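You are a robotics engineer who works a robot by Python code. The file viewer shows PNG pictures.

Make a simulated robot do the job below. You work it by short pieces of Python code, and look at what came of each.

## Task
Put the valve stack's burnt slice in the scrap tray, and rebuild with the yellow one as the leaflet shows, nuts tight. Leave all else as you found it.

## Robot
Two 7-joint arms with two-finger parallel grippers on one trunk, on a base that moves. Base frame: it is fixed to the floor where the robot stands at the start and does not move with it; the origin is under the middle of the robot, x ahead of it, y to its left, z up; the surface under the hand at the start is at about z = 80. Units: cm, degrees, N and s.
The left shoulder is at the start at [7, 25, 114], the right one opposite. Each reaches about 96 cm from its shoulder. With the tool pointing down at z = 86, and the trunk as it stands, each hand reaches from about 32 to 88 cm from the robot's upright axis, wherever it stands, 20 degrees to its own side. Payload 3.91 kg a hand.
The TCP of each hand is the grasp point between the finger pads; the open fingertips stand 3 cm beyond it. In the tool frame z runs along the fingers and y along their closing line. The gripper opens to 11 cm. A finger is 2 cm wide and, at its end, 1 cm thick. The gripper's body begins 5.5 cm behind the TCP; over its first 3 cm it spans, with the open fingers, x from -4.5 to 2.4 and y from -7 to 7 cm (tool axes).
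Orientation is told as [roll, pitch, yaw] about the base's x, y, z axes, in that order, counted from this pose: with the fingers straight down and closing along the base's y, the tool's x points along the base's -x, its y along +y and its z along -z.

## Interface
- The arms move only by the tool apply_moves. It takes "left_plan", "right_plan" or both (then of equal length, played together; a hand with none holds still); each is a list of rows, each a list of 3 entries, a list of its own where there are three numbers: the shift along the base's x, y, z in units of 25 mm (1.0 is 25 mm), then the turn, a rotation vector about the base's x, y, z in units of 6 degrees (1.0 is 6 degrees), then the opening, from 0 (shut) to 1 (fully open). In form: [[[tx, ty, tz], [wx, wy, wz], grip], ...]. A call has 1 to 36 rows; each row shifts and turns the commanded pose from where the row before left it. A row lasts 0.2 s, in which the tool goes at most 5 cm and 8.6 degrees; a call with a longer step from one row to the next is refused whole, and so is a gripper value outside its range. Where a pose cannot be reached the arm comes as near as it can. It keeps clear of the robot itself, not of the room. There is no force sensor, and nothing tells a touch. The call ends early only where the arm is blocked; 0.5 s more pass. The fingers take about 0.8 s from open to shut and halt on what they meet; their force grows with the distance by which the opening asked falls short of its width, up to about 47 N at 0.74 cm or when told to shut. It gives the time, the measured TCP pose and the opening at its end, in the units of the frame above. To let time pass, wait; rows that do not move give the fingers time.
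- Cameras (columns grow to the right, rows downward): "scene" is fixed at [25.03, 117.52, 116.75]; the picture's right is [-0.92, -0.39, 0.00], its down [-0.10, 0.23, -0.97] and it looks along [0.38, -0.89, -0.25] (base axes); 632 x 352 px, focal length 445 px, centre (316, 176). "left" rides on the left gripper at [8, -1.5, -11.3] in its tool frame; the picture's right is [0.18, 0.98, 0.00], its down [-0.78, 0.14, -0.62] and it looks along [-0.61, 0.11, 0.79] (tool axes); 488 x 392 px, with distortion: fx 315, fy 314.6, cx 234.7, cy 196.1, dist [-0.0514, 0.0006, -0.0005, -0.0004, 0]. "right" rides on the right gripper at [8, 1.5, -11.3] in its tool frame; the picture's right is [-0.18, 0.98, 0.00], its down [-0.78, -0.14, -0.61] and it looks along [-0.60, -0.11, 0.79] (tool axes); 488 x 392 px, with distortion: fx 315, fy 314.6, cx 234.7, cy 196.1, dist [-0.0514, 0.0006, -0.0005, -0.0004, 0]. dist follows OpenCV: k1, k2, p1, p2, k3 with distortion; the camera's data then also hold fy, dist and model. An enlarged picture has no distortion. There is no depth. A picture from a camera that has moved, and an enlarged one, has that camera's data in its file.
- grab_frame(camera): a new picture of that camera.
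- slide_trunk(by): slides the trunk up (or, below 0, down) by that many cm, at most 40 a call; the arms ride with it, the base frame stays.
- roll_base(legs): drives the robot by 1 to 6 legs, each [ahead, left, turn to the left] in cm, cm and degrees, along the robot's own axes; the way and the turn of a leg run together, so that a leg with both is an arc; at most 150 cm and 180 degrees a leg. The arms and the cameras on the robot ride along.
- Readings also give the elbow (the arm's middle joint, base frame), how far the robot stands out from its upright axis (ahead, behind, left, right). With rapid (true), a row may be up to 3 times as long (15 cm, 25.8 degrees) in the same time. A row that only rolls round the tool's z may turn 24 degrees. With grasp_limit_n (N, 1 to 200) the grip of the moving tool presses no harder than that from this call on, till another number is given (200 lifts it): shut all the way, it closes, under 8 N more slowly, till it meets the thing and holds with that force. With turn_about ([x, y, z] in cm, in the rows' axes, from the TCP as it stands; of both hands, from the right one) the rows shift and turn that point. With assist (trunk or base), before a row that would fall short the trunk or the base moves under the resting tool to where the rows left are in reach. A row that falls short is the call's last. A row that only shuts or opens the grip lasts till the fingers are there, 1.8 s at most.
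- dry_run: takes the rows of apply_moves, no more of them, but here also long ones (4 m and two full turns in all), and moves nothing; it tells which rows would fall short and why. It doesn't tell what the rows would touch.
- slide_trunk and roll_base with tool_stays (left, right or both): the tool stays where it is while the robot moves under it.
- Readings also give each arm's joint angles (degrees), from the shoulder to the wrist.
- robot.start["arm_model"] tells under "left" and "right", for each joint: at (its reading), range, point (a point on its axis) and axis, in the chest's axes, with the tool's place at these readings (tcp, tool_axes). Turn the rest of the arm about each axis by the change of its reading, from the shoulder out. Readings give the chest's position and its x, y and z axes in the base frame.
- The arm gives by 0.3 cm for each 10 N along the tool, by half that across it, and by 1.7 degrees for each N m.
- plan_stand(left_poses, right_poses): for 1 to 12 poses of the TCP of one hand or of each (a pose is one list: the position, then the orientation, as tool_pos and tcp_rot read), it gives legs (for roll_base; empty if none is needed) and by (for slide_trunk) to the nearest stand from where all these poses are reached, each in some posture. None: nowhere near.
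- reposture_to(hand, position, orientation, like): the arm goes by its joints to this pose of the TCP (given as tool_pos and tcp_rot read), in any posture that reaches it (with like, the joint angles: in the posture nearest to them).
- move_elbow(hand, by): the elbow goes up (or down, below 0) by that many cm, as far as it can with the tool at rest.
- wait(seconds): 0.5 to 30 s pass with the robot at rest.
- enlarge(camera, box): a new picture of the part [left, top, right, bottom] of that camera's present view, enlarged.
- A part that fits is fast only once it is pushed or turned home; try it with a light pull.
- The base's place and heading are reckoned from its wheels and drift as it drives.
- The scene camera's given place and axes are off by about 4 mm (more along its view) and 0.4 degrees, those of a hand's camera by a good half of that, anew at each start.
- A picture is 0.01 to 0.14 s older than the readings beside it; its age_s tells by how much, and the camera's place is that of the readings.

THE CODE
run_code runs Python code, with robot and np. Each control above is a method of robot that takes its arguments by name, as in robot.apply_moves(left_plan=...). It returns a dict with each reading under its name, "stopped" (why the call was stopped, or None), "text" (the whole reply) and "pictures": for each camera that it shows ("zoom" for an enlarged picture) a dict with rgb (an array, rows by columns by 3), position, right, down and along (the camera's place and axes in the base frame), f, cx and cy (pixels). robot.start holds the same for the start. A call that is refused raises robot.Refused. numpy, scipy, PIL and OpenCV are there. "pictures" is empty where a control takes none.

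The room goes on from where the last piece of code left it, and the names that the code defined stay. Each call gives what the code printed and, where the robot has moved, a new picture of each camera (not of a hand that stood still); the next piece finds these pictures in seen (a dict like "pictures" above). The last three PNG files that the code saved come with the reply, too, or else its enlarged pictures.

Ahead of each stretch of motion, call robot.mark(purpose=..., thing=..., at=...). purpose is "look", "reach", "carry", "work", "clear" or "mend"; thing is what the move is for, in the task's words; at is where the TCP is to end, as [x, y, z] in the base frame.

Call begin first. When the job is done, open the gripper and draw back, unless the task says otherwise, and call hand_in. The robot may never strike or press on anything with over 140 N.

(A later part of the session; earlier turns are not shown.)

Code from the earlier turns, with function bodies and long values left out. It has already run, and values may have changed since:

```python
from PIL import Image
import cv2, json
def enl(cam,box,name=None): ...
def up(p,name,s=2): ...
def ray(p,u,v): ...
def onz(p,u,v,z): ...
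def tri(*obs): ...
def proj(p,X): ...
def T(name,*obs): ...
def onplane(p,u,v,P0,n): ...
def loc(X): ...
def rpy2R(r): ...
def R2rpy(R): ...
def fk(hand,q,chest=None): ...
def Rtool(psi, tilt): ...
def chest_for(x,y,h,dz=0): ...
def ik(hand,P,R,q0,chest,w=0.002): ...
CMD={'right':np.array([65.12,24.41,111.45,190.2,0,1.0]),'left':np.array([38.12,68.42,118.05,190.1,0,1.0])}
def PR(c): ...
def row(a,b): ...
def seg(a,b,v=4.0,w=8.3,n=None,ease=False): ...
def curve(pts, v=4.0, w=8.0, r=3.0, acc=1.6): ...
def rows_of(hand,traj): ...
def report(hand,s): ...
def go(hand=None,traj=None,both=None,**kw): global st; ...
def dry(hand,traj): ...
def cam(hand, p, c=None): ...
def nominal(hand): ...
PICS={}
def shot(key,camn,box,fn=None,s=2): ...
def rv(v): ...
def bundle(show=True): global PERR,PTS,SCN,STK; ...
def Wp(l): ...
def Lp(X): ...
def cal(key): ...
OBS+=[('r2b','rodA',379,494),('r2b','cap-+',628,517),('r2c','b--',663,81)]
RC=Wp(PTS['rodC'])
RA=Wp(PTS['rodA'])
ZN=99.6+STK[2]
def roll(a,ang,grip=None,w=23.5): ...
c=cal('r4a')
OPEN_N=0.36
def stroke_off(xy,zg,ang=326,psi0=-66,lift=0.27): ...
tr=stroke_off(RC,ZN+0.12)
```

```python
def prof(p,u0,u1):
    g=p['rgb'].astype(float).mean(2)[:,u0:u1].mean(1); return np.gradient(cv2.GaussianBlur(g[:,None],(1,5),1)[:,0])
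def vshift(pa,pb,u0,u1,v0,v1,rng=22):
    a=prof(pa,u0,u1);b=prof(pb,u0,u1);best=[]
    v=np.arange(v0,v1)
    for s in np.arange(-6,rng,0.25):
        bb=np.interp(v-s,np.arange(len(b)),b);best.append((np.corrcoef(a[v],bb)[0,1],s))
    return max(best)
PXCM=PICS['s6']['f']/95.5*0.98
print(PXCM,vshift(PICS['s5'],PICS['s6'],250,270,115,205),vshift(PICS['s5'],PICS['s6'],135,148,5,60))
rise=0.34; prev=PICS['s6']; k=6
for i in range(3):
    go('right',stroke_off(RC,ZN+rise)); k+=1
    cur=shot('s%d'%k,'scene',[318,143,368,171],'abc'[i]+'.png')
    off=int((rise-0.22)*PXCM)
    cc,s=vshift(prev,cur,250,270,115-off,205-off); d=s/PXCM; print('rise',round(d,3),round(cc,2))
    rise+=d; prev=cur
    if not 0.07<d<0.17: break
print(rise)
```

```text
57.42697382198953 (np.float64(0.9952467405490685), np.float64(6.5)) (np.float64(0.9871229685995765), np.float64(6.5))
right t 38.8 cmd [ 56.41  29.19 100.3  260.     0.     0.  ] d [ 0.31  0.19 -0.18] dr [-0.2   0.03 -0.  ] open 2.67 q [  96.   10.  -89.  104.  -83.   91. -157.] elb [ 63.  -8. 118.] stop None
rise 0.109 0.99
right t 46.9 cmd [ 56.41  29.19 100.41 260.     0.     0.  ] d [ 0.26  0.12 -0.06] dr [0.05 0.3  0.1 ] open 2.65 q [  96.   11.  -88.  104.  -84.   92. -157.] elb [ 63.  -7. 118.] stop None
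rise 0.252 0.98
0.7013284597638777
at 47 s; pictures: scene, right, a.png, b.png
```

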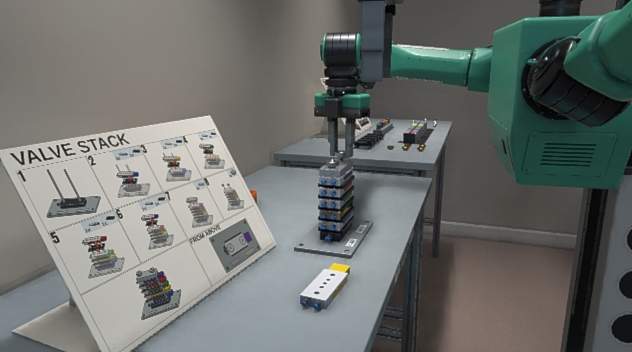

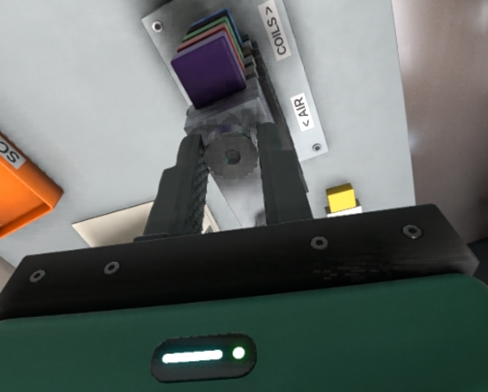

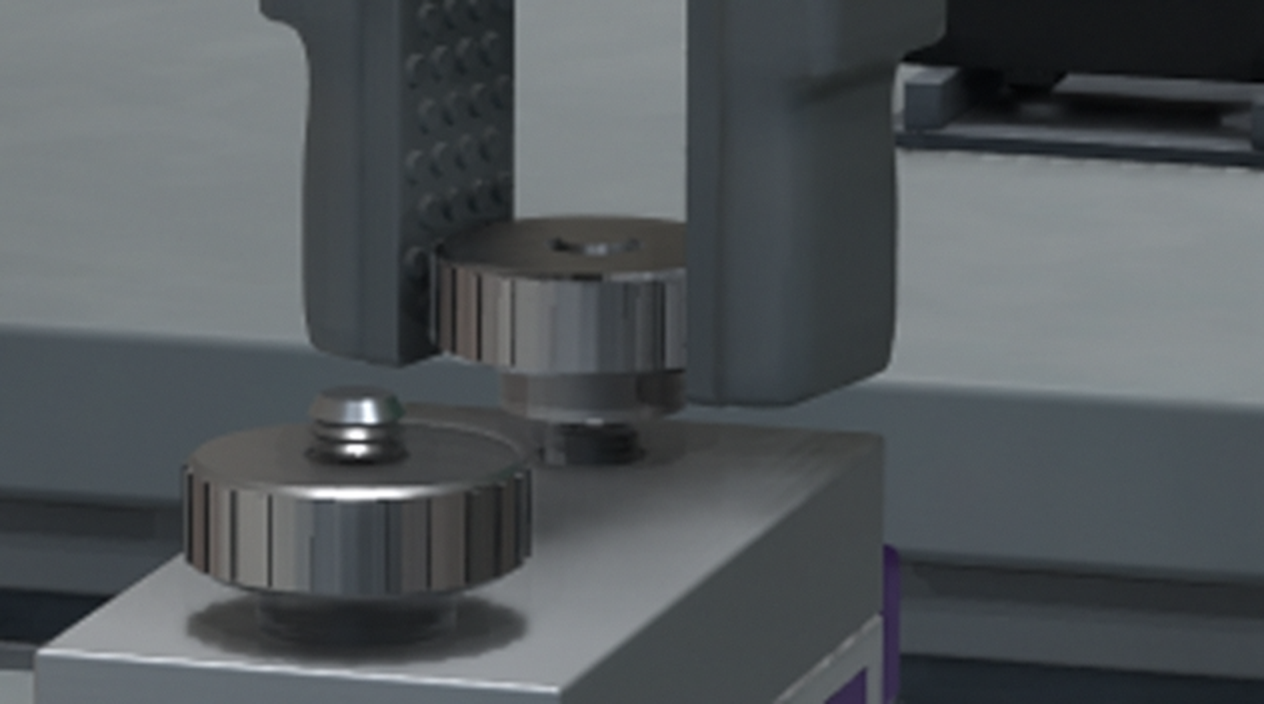

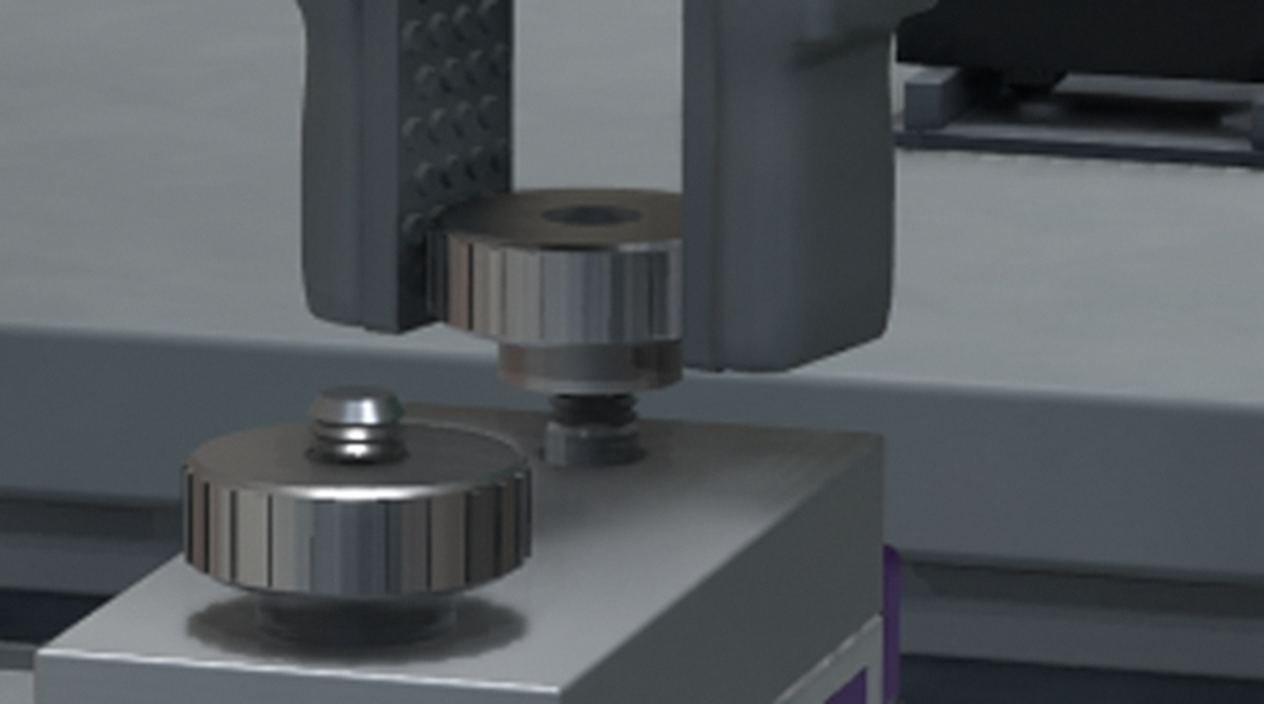

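```python
shot('r8a','right',[160,90,310,210])
c=cal('S2'); 
ptop=onplane(c,168/2,590/2,Wp([0,10.0,0]),rv([0,0,STK[3]])@[0,1,0]); pbot=onplane(c,168/2,638/2,Wp([0,10.0,0]),rv([0,0,STK[3]])@[0,1,0]); print(Lp(ptop),Lp(pbot))
ZT=80.0+STK[2]
PSI0=180+STK[3]
NC=Wp([-10.5,-3.4,0]); NA=Wp([-10.5,3.4,0]); ZNP=ZT+3.37
a=CMD['right'].copy()
robot.mark(purpose="carry",thing="coil-side nut",at=[NC[0],NC[1],ZNP])
t1=seg(a,np.r_[a[:2],102.2,a[3:]],n=3)
b=t1[-1]
t2=curve([b,np.r_[a[:2],103.5,a[3]-4,0,0],[NC[0],NC[1],103.5,PSI0+25,0,0],[NC[0],NC[1],92,PSI0,0,0],[NC[0],NC[1],ZNP+0.9,PSI0,0,0]],v=3.5,r=[2,4,2])
t3=seg(t2[-1],[NC[0],NC[1],ZNP,PSI0,0,0],n=2)
dry('right',t1+t2+t3)
go('right',t1+t2+t3)
shot('r9a','right',[160,90,310,210],'a.png')
q=proj(cal('S2')|{'f':445.2,'cx':316,'cy':176},np.r_[NC[:2],81]);print(q)
shot('s9','scene',[int(q[0])-35,int(q[1])-25,int(q[0])+35,int(q[1])+15],'b.png')
```

```text
[ 5.92 10.   80.9 ] [ 5.94 10.   79.98]
20 every row is in reach
right t 51.1 cmd [ 45.93  28.53  83.46 183.68   0.     0.  ] d [0.35 0.07 0.03] dr [-0.11  0.09  0.12] open 2.65 q [  89.    4. -107.  114.  -98.   75.  -63.] elb [ 63.  -3. 112.] stop None
[387.38 233.25]
at 51 s; pictures: scene, right, a.png, b.png
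```

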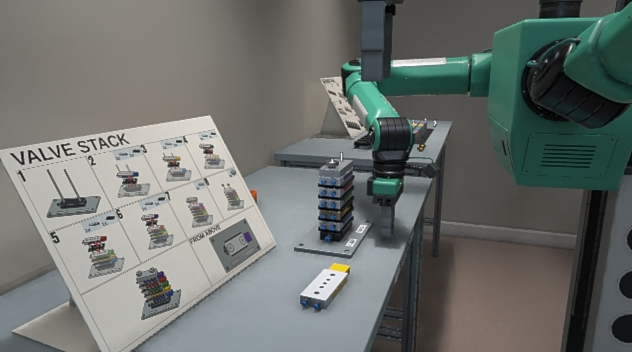

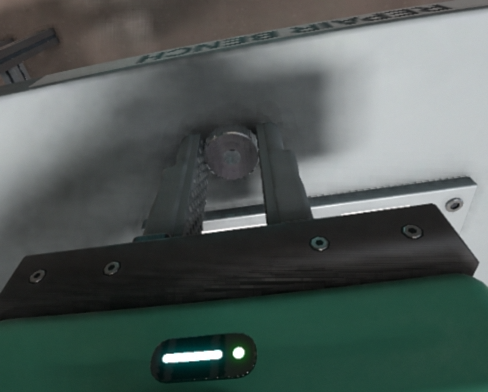

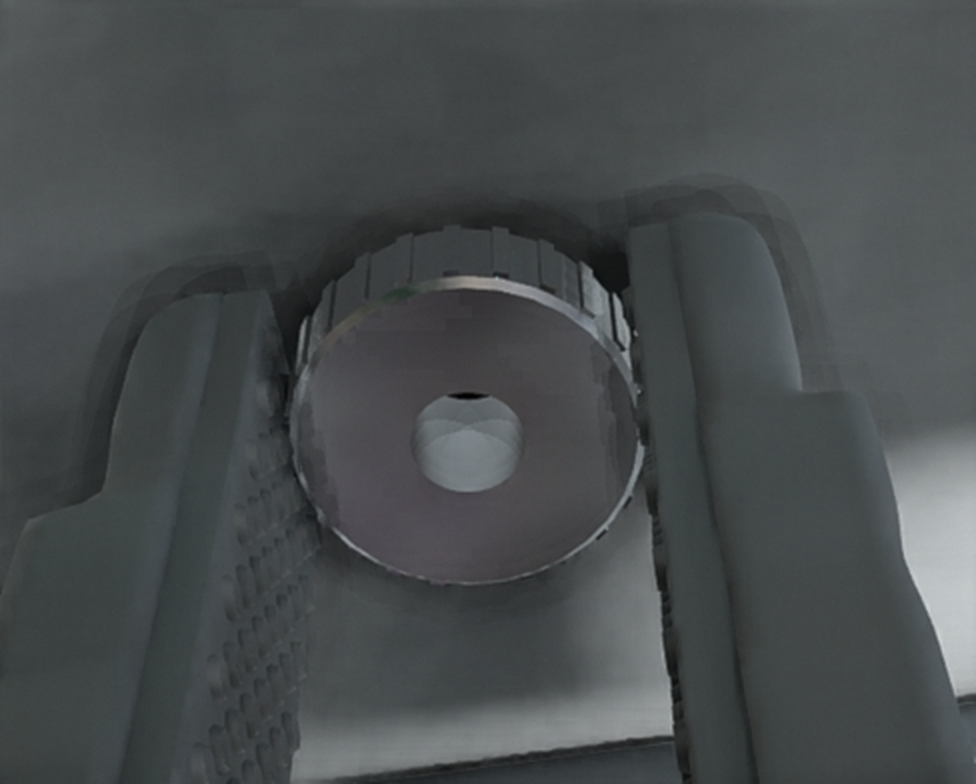

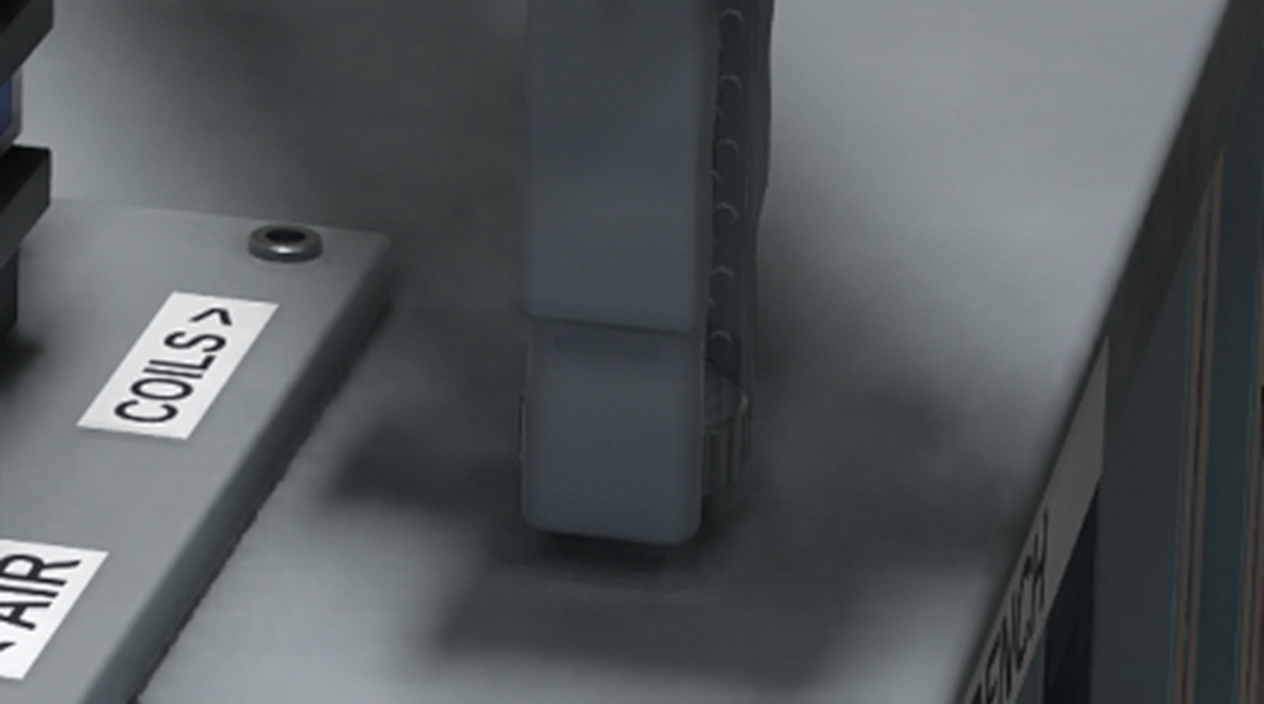

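```python
a=CMD['right'].copy(); a[5]=OPEN_N
robot.mark(purpose="clear",thing="coil-side nut",at=[a[0],a[1],a[2]])
go('right',[a])
shot('r10a','right',[160,90,310,210],'c.png')
robot.mark(purpose="reach",thing="air-side nut",at=[RA[0],RA[1],ZN])
tr=curve([a,np.r_[a[:2],88,a[3],0,0.38],[a[0]+0.5,a[1]+1,103.5,125,0,0.4],[RA[0],RA[1],104,50,0,0.4],[RA[0],RA[1],ZN,20,0,OPEN_N]],v=3.5,r=[2,4,1.5],w=8.3)
dry('right',tr)
go('right',tr)
shot('r11a','right',[160,90,310,210],'a.png')
shot('s11','scene',[308,146,358,174],'b.png')
print(proj(cal('r11a'),RA)*2)
```

```text
right t 52.0 cmd [ 45.93  28.53  83.46 183.68   0.     0.36] d [0.36 0.21 0.06] dr [-0.11  0.19  0.12] open 3.96 q [  89.    4. -107.  114.  -98.   75.  -63.] elb [ 63.  -3. 112.] stop None
23 every row is in reach
right t 57.1 cmd [55.96 36.   99.69 20.    0.    0.36] d [ 0.23  0.17 -0.12] dr [ 0.   0.  -0.2] open 4.03 q [ 109.   -0. -103.   93.  -71.   77.   80.] elb [ 60.   0. 127.] stop None
[465.48 471.58]
at 57 s; pictures: scene, right, c.png, a.png, b.png
```

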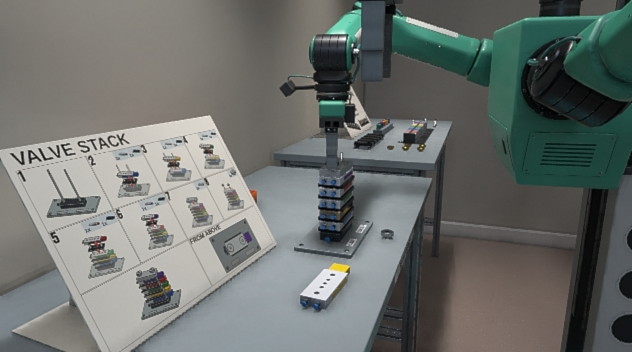

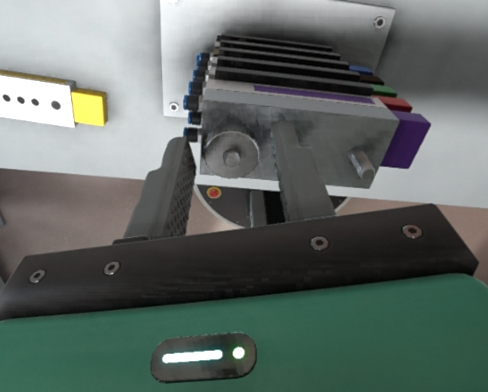

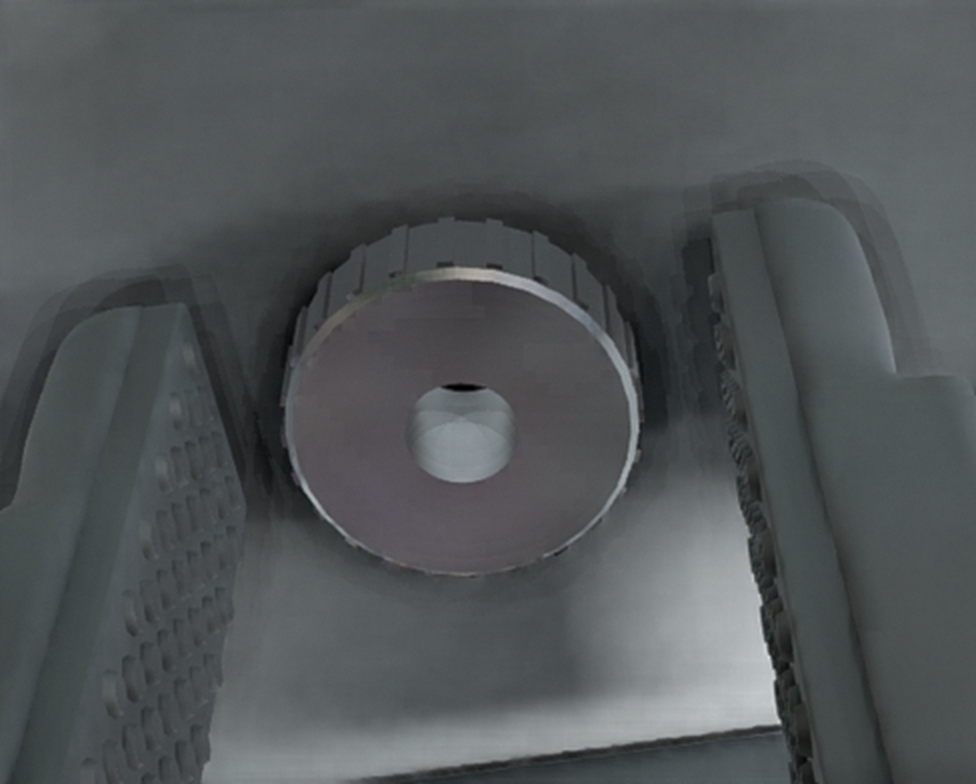

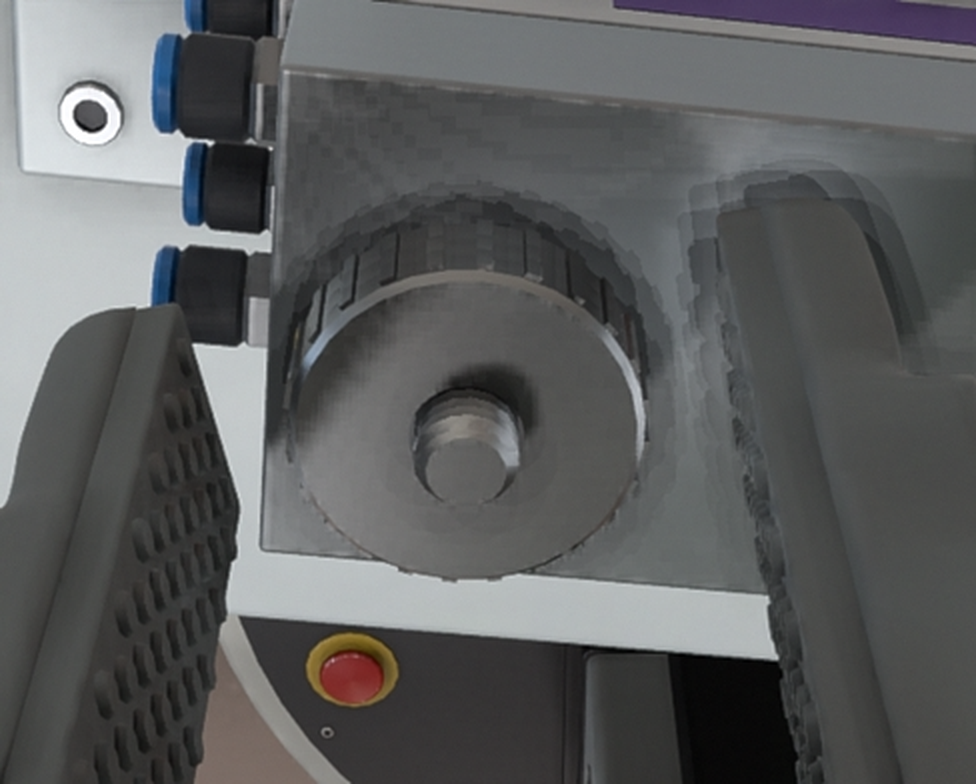

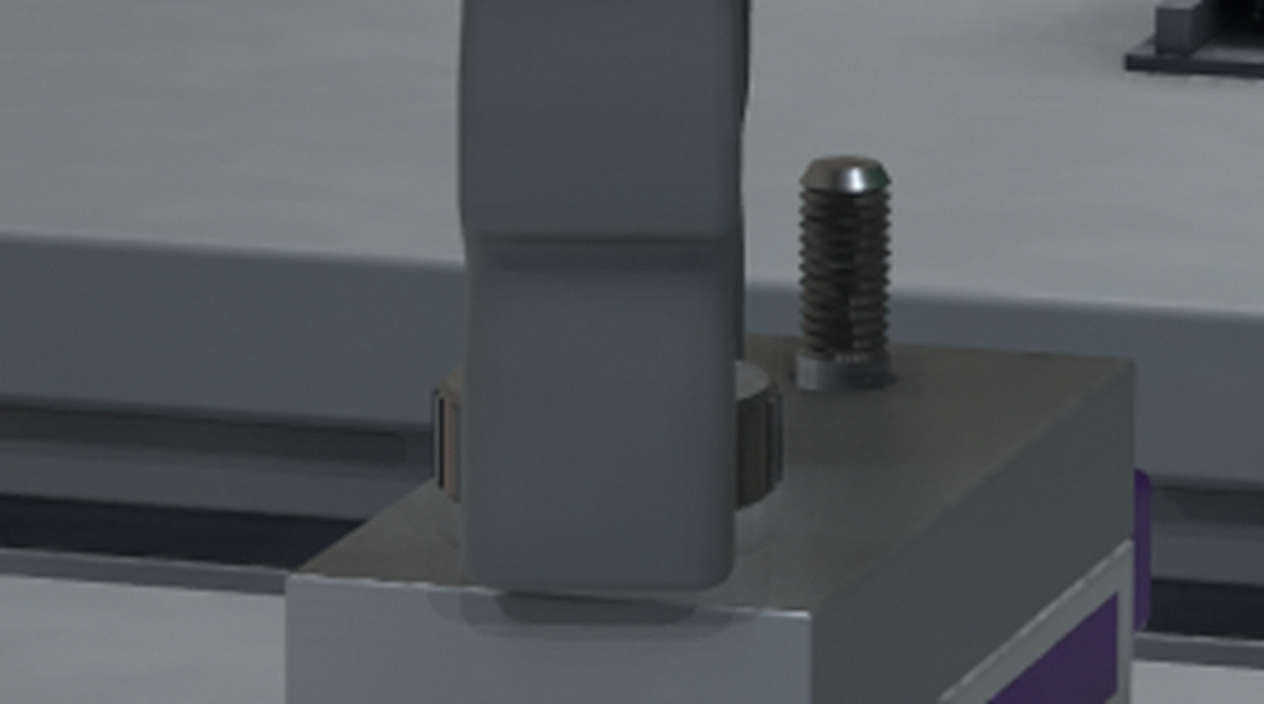

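```python
OBS+=[('r11a','rodA',466,472),('r11a','b-+',91,113)]
robot.mark(purpose="work",thing="air-side nut",at=[RA[0],RA[1],ZN+0.7])
a=CMD['right'].copy();a[5]=0
b=a.copy();b[2]+=0.08;b[3]+=8
go('right',[a,b]+roll(b,260-b[3]))
prev=shot('s12','scene',[308,146,358,174],'a.png')
rise=0.08
go('right',stroke_off(RA,ZN+rise,lift=0.2))
cur=shot('s13','scene',[308,146,358,174],'b.png')
print(vshift(prev,cur,270,300,170,255))
```

```text
right t 60.4 cmd [ 55.96  36.    99.77 260.     0.     0.  ] d [ 0.22  0.13 -0.15] dr [0.12 0.08 0.2 ] open 2.57 q [  96.    1.  -89.   93.  -84.   90. -158.] elb [ 62.  -1. 118.] stop None
right t 68.4 cmd [ 55.96  36.    99.97 260.     0.     0.  ] d [ 0.19  0.19 -0.1 ] dr [-0.06  0.21 -0.1 ] open 2.57 q [  96.    1.  -89.   93.  -84.   91. -157.] elb [ 62.  -1. 118.] stop None
(np.float64(0.90811597906988), np.float64(6.75))
at 68 s; pictures: scene, right, a.png, b.png
```

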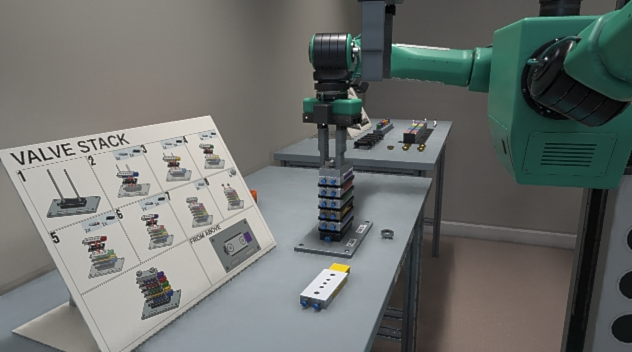

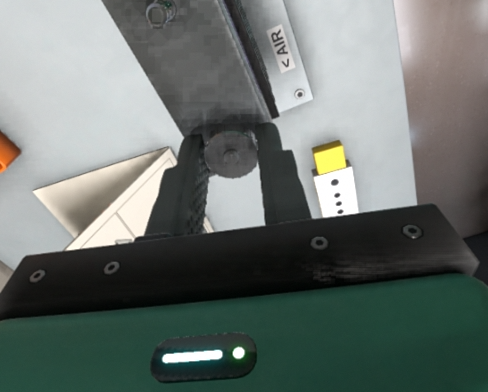

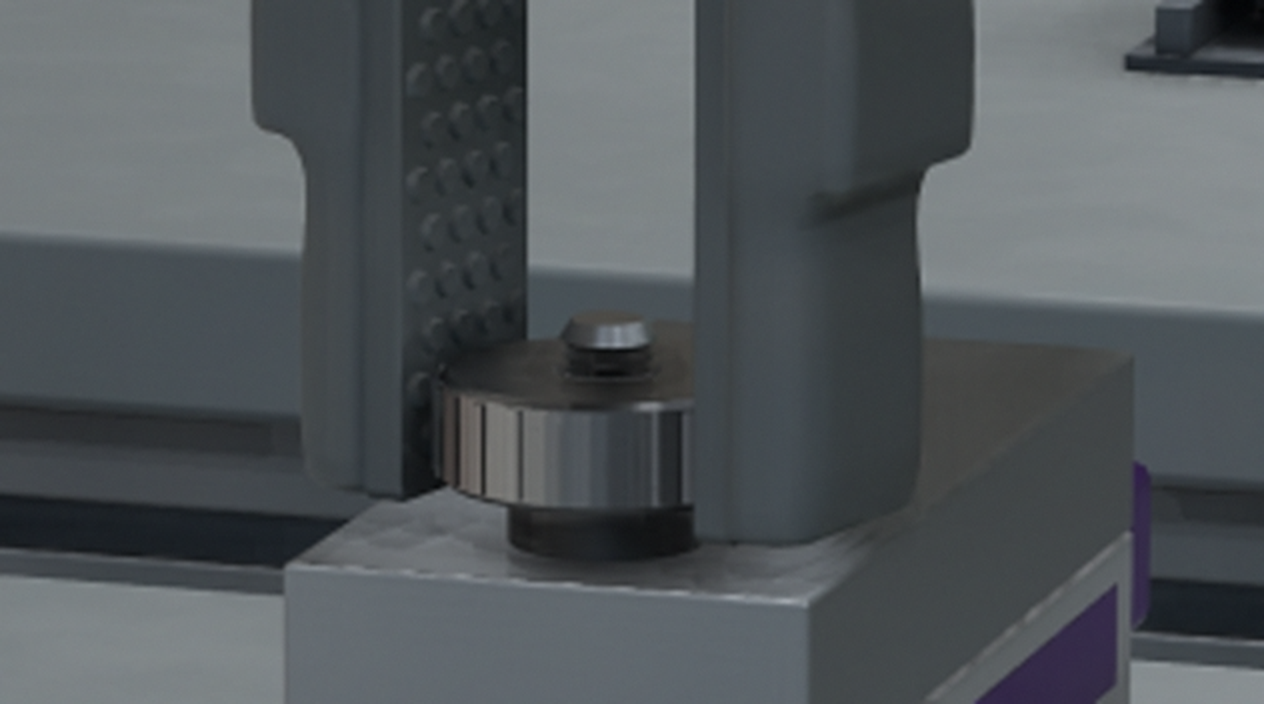

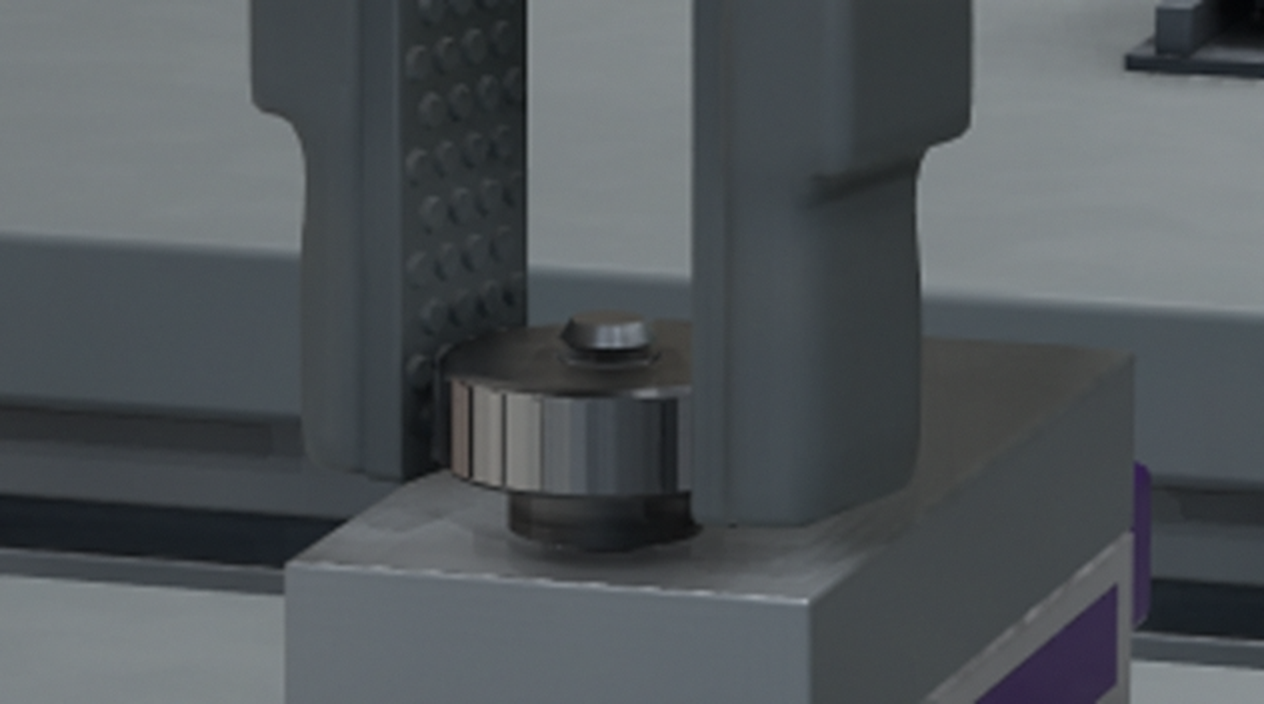

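```python
PXA=cur['f']/89*0.98
rise=0.195; prev=cur; k=13
for i in range(3):
    go('right',stroke_off(RA,ZN+rise,lift=0.2 if i<2 else 0.3)); k+=1
    cur=shot('s%d'%k,'scene',[308,146,358,174],'abc'[i]+'.png')
    off=int((rise-0.08)*PXA)
    cc,s=vshift(prev,cur,270,300,185-off,262-off); d=s/PXA; print('rise',round(d,3),round(cc,2))
    rise+=d; prev=cur
    if not 0.07<d<0.17: break
print(rise)
```

```text
right t 76.5 cmd [ 55.96  36.   100.09 260.     0.     0.  ] d [ 0.21  0.14 -0.05] dr [ 0.02  0.1  -0.  ] open 2.57 q [  96.    1.  -89.   93.  -84.   91. -157.] elb [ 62.  -1. 118.] stop None
rise 0.114 0.97
right t 84.6 cmd [ 55.96  36.   100.2  260.     0.     0.  ] d [ 0.18  0.16 -0.19] dr [-0.06  0.21 -0.1 ] open 2.57 q [  96.    1.  -89.   93.  -84.   91. -157.] elb [ 62.  -1. 119.] stop None
rise 0.11 0.93
right t 92.6 cmd [ 55.96  36.   100.41 260.     0.     0.  ] d [ 0.28  0.15 -0.05] dr [0.05 0.3  0.1 ] open 2.57 q [  96.    1.  -88.   93.  -84.   92. -158.] elb [ 62.  -1. 118.] stop None
rise 0.264 0.95
0.6818463950391993
at 93 s; pictures: scene, right, a.png, b.png, c.png
```

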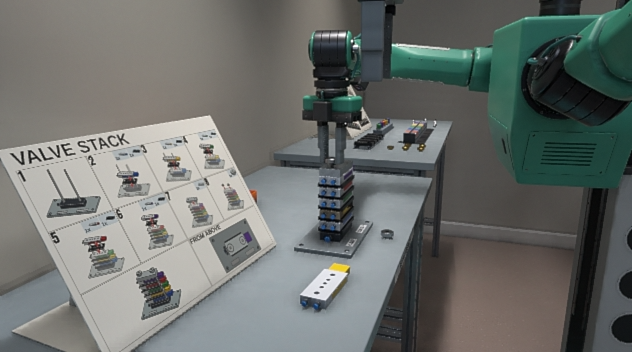

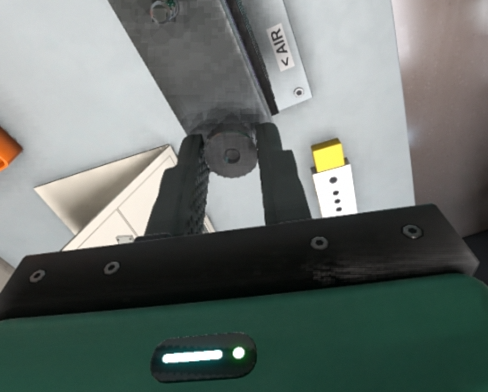

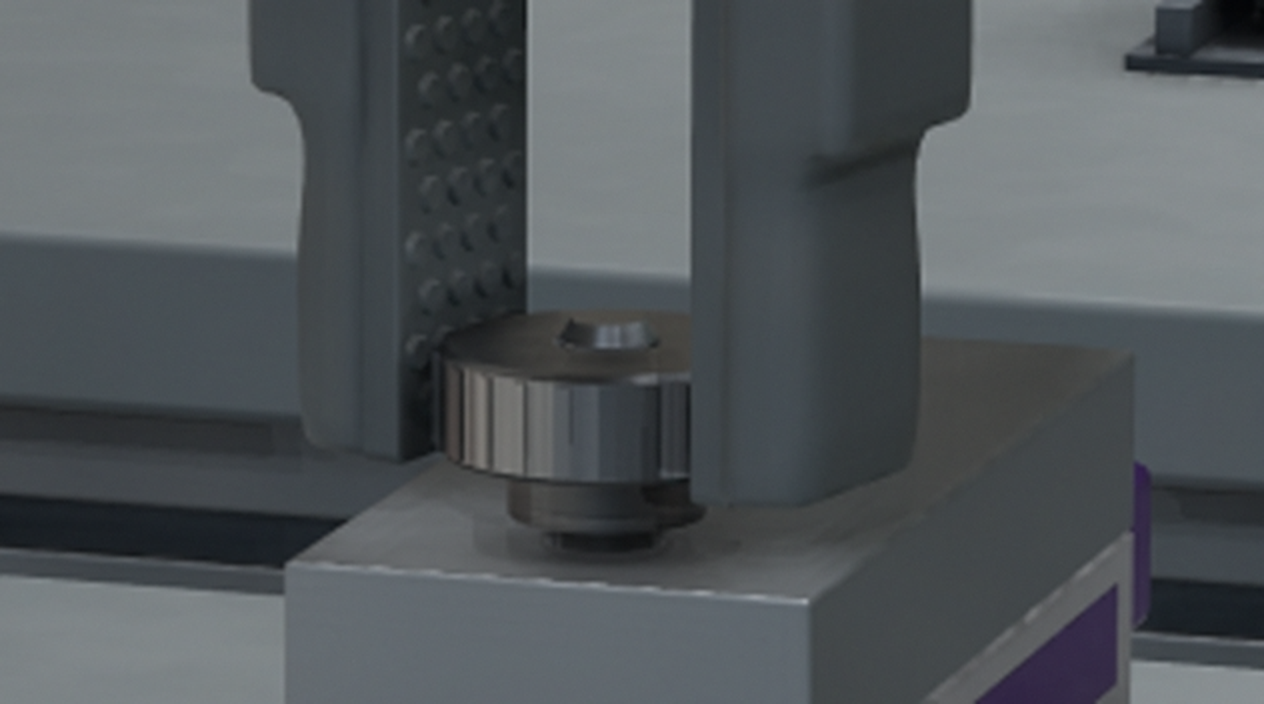

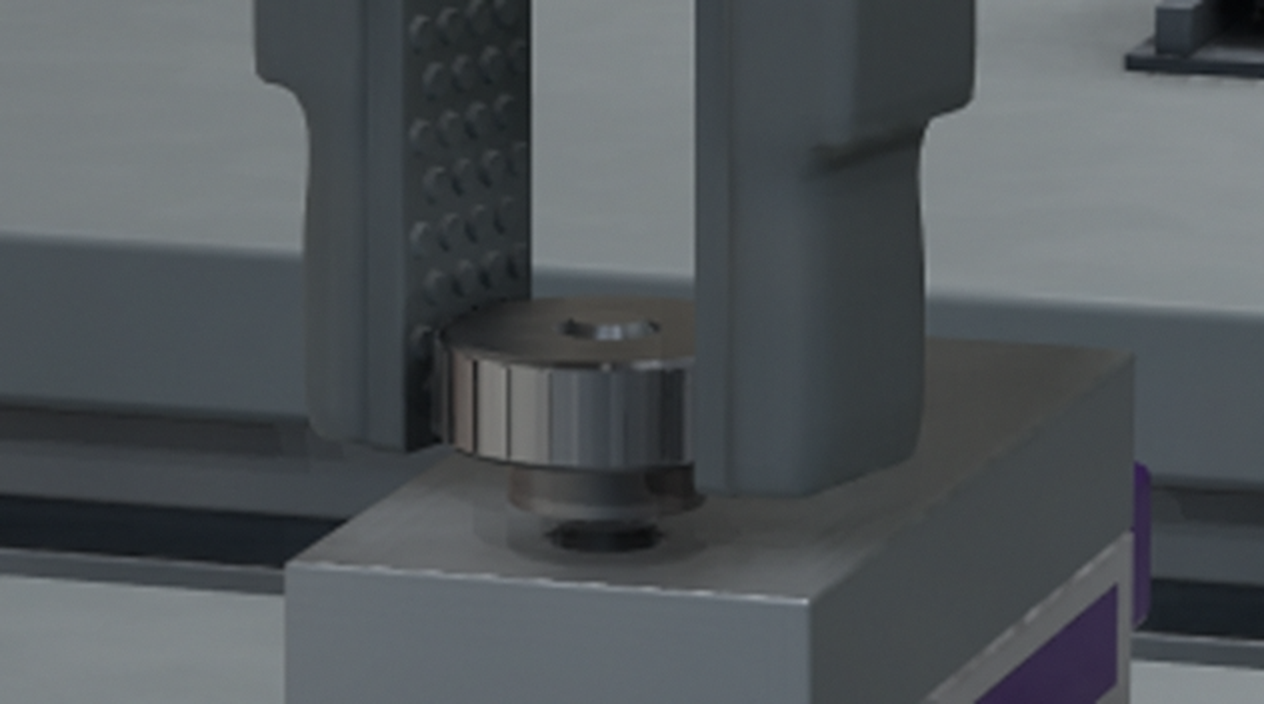

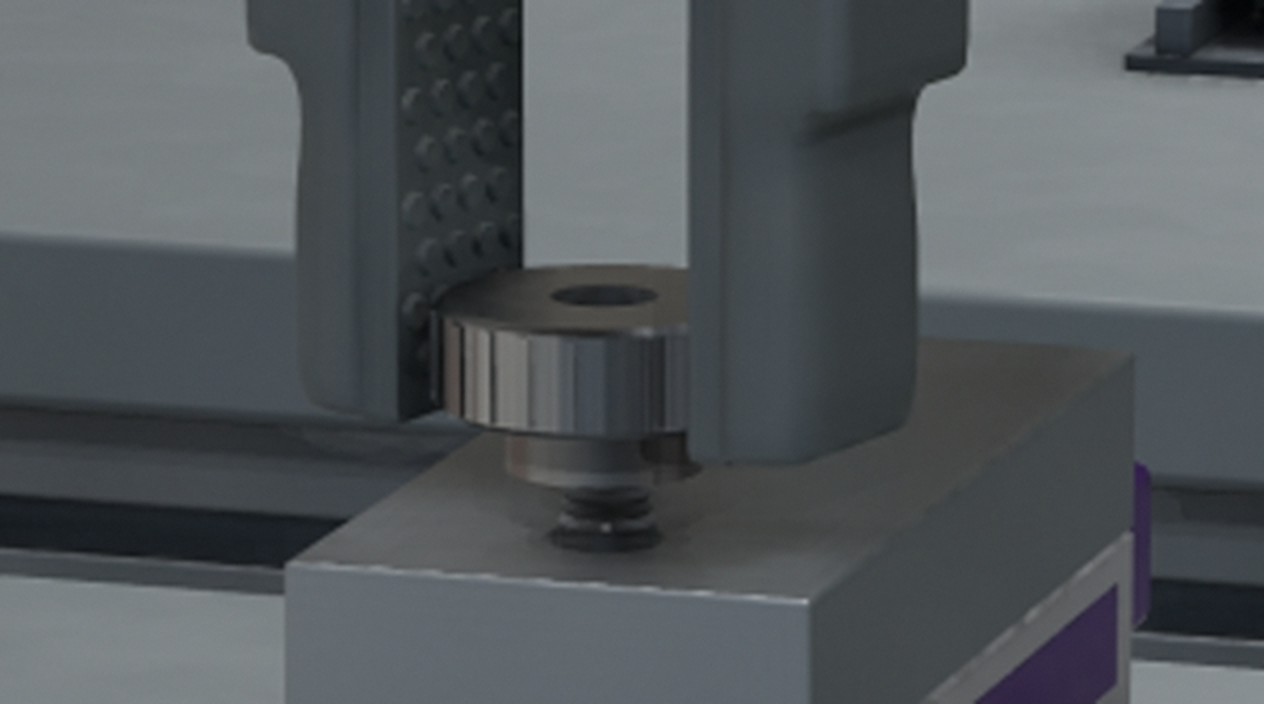

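```python
shot('r16a','right',[160,90,310,210])
a=CMD['right'].copy()
robot.mark(purpose="carry",thing="air-side nut",at=[NA[0],NA[1],ZNP])
t1=seg(a,np.r_[a[:2],102.2,a[3:]],n=3)
t2=curve([t1[-1],np.r_[a[:2],103.5,a[3]-4,0,0],[NA[0],NA[1],103.5,PSI0+25,0,0],[NA[0],NA[1],92,PSI0,0,0],[NA[0],NA[1],ZNP+0.9,PSI0,0,0]],v=3.5,r=[2,4,2])
t3=seg(t2[-1],[NA[0],NA[1],ZNP-0.03,PSI0,0,0],n=2)
go('right',t1+t2+t3)
shot('r17a','right',[160,90,310,210],'a.png')
a=CMD['right'].copy(); a[5]=OPEN_N
robot.mark(purpose="clear",thing="air-side nut",at=list(a[:3]))
go('right',[a])
shot('r17b','right',[160,90,310,210],'b.png')
VT=-0.8; S45=np.sqrt(.5)
def tp(u,v,zc,g,dpsi=0):
    # right-hand pose, tilted 45 deg, for a part centred at stack-frame (u,v); zc = height of the fingertips' lowest corner
    P=Wp([u,v+VT-3*S45,zc+S45+3*S45]); return np.r_[P,90+STK[3]+dpsi,45,g]
gp=tp(0,0,93.1+0.3,0.6)
hv=gp.copy();hv[2]=103.3;hv[3]+=4;hv[4]=40
trA=curve([a,np.r_[a[:2],89,a[3],0,0.4],[a[0]+1,a[1]-1.5,103,140,6,0.55],hv,gp+[0,0,3,0,0,0],gp],v=3.5,r=[2,4,2,1],w=8.2)
dry('right',trA)
```

```text
right t 96.9 cmd [ 45.49  35.31  83.43 183.68   0.     0.  ] d [0.22 0.16 0.02] dr [-0.1  -0.01  0.02] open 2.57 q [  88.   -5. -106.  103.  -96.   75.  -64.] elb [ 61.   3. 112.] stop None
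right t 97.9 cmd [ 45.49  35.31  83.43 183.68   0.     0.36] d [0.23 0.14 0.04] dr [-0.2  -0.01  0.02] open 3.96 q [  88.   -5. -106.  103.  -96.   75.  -64.] elb [ 61.   3. 112.] stop None
18 every row is in reach
at 98 s; pictures: scene, right, a.png, b.png
```

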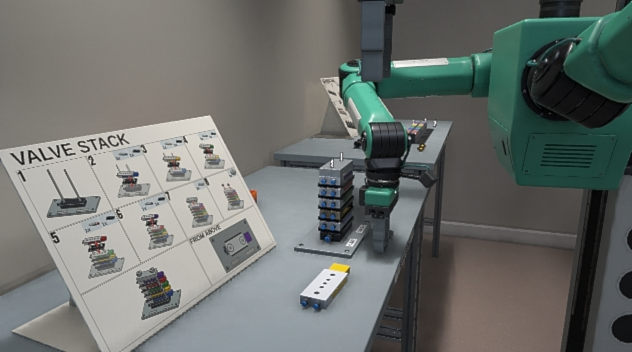

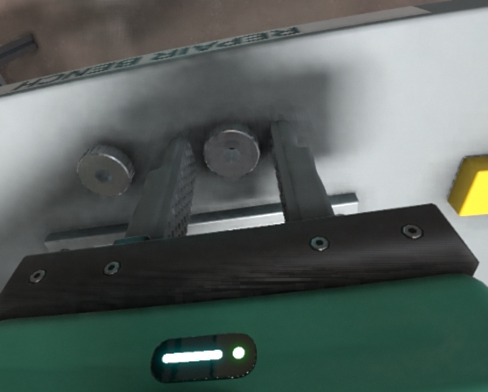

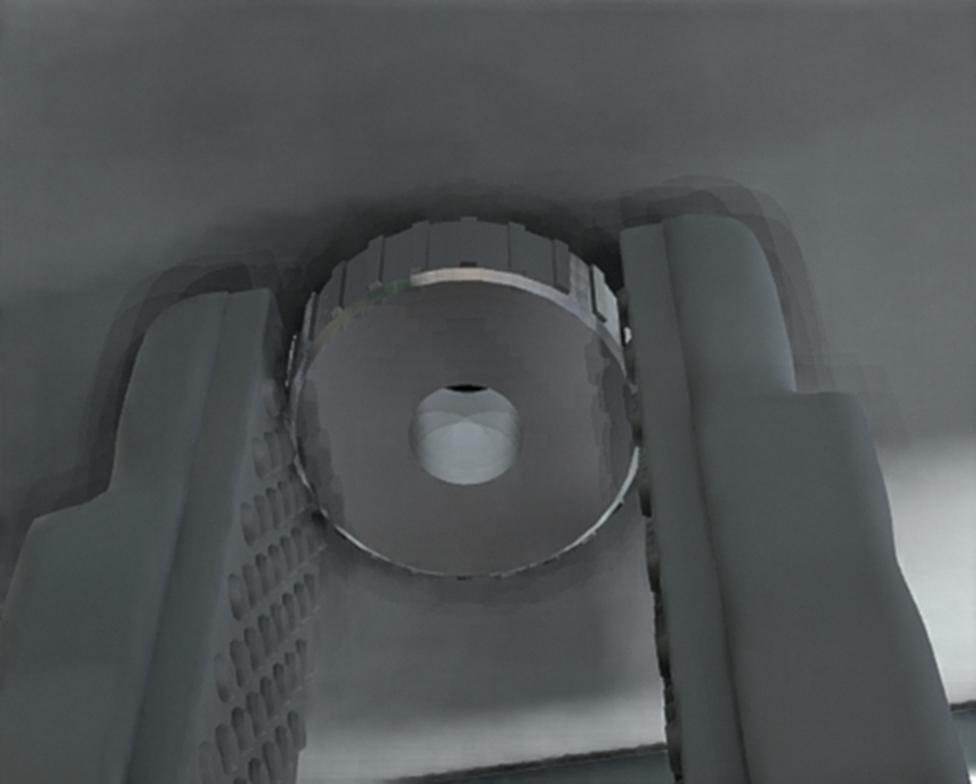

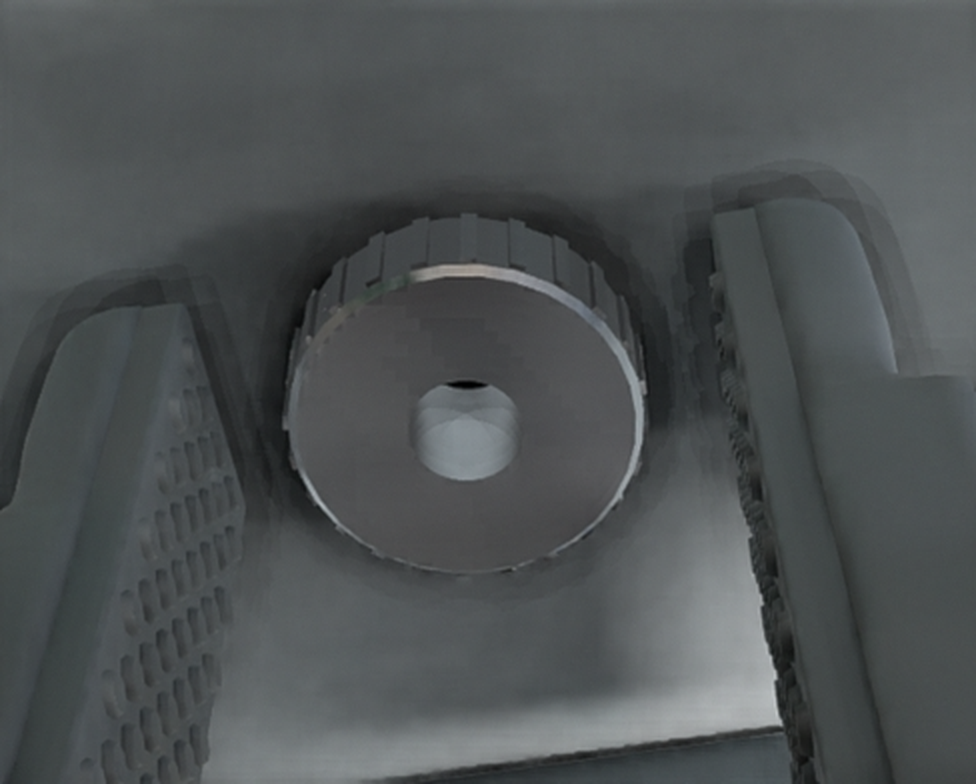

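```python
robot.mark(purpose="reach",thing="end cap and purple slice",at=list(gp[:3]))
go('right',trA)
shot('r18a','right',[125,50,345,227],'a.png')
shot('s18','scene',[295,145,385,195],'b.png')
c=cal('r18a');print(proj(c,RA)*2,proj(c,RC)*2)
```

```text
right t 101.9 cmd [56.38 29.68 96.32 93.68 45.    0.6 ] d [ 0.14  0.09 -0.16] dr [-0.02  0.28  0.3 ] open 6.57 q [  82.   30.  -89.  119. -102.   46.    7.] elb [ 61. -21. 110.] stop None
[ 359.67 -121.39] [450.14 596.88]
at 102 s; pictures: scene, right, a.png, b.png
```

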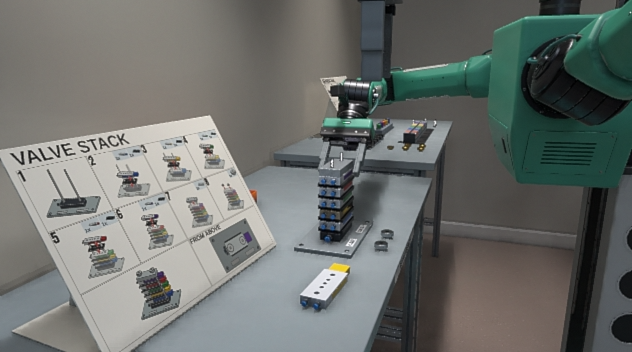

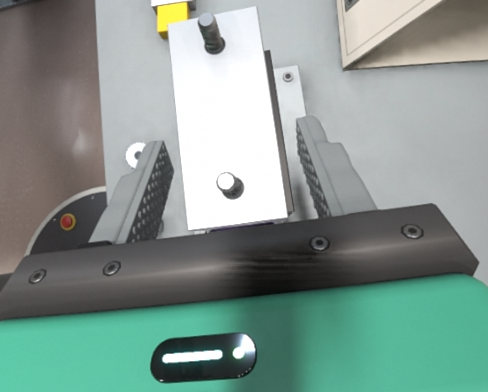

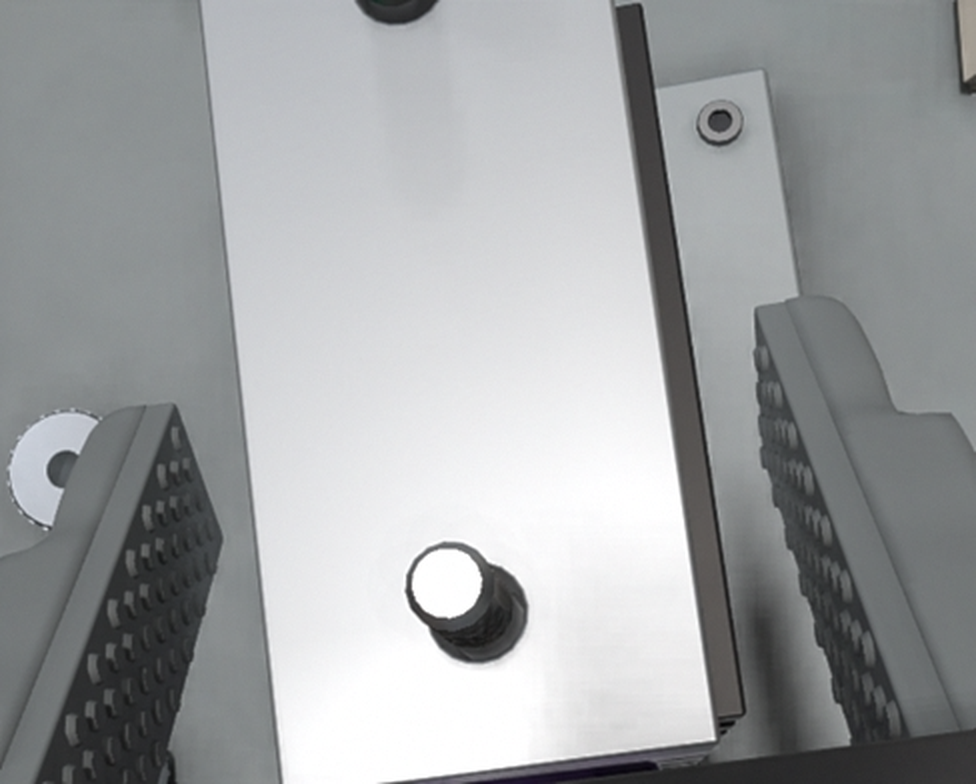

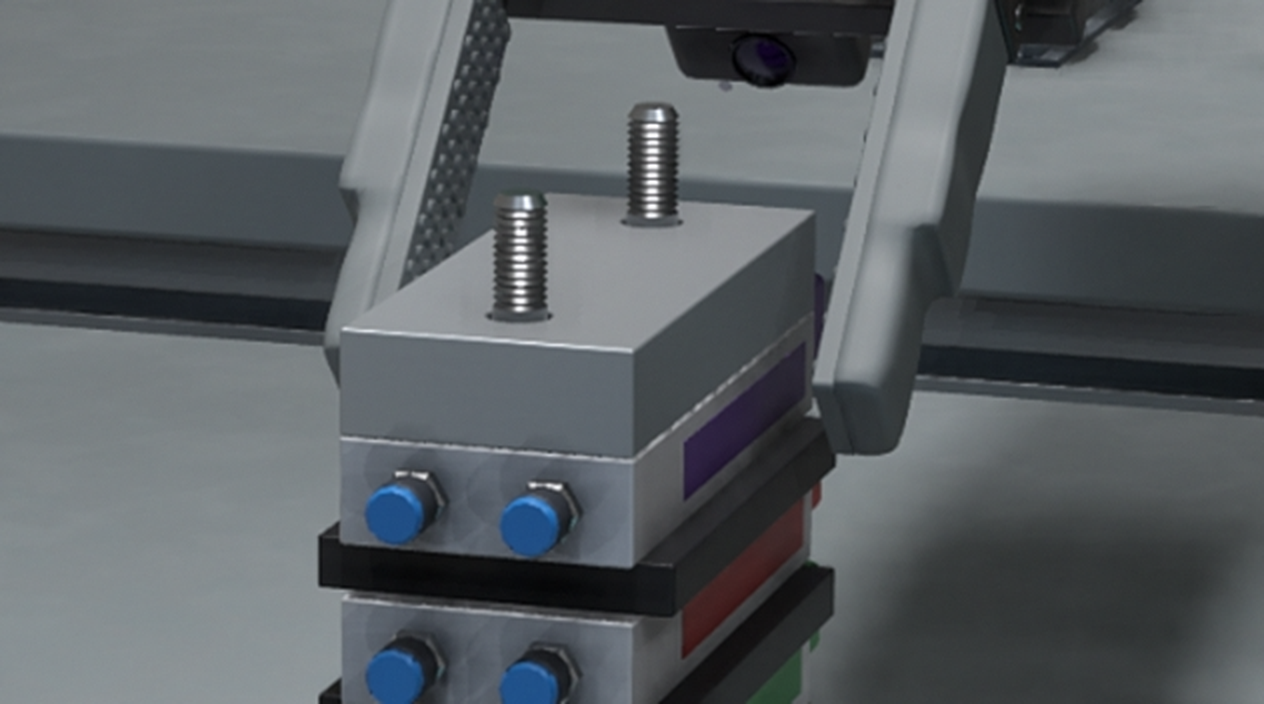

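```python
shot('r18b','right',[160,0,280,96],'a.png')
def show(key,fn,circles=(),pts=(),s=2):
    c=cal(key);im=cv2.resize(np.ascontiguousarray(PICS[key]['rgb']),None,fx=s,fy=s,interpolation=cv2.INTER_CUBIC)
    for X,r,col in circles:
        for t in np.linspace(0,2*np.pi,24,endpoint=False):
            q=proj(c,np.array(X)+r*np.array([np.cos(t),np.sin(t),0]))*s-0.5
            cv2.circle(im,(int(round(q[0]*4)),int(round(q[1]*4))),5,col,-1,cv2.LINE_AA,2)
    for X,col in pts:
        q=proj(c,X)*s-0.5;cv2.drawMarker(im,(int(round(q[0])),int(round(q[1]))),col,cv2.MARKER_CROSS,12,1)
    Image.fromarray(im).save(fn)
show('r18b','a.png',[(RA,0.3,(255,0,0))],[(Wp([s_,5,96.34]),(255,0,0)) for s_ in (-2.18,2.18)])
P,R=PR(CMD['right'])
print([(sx,sy,proj(cal('s18'),P+R@[sx,sy*3.38,3])*2) for sx in (1,-1) for sy in (1,-1)])
```

```text
[(1, 1, array([376.3 , 349.31])), (1, -1, array([808.69, 381.04])), (-1, 1, array([405.76, 418.62])), (-1, -1, array([831.33, 451.4 ]))]
at 102 s; pictures: a.png
```

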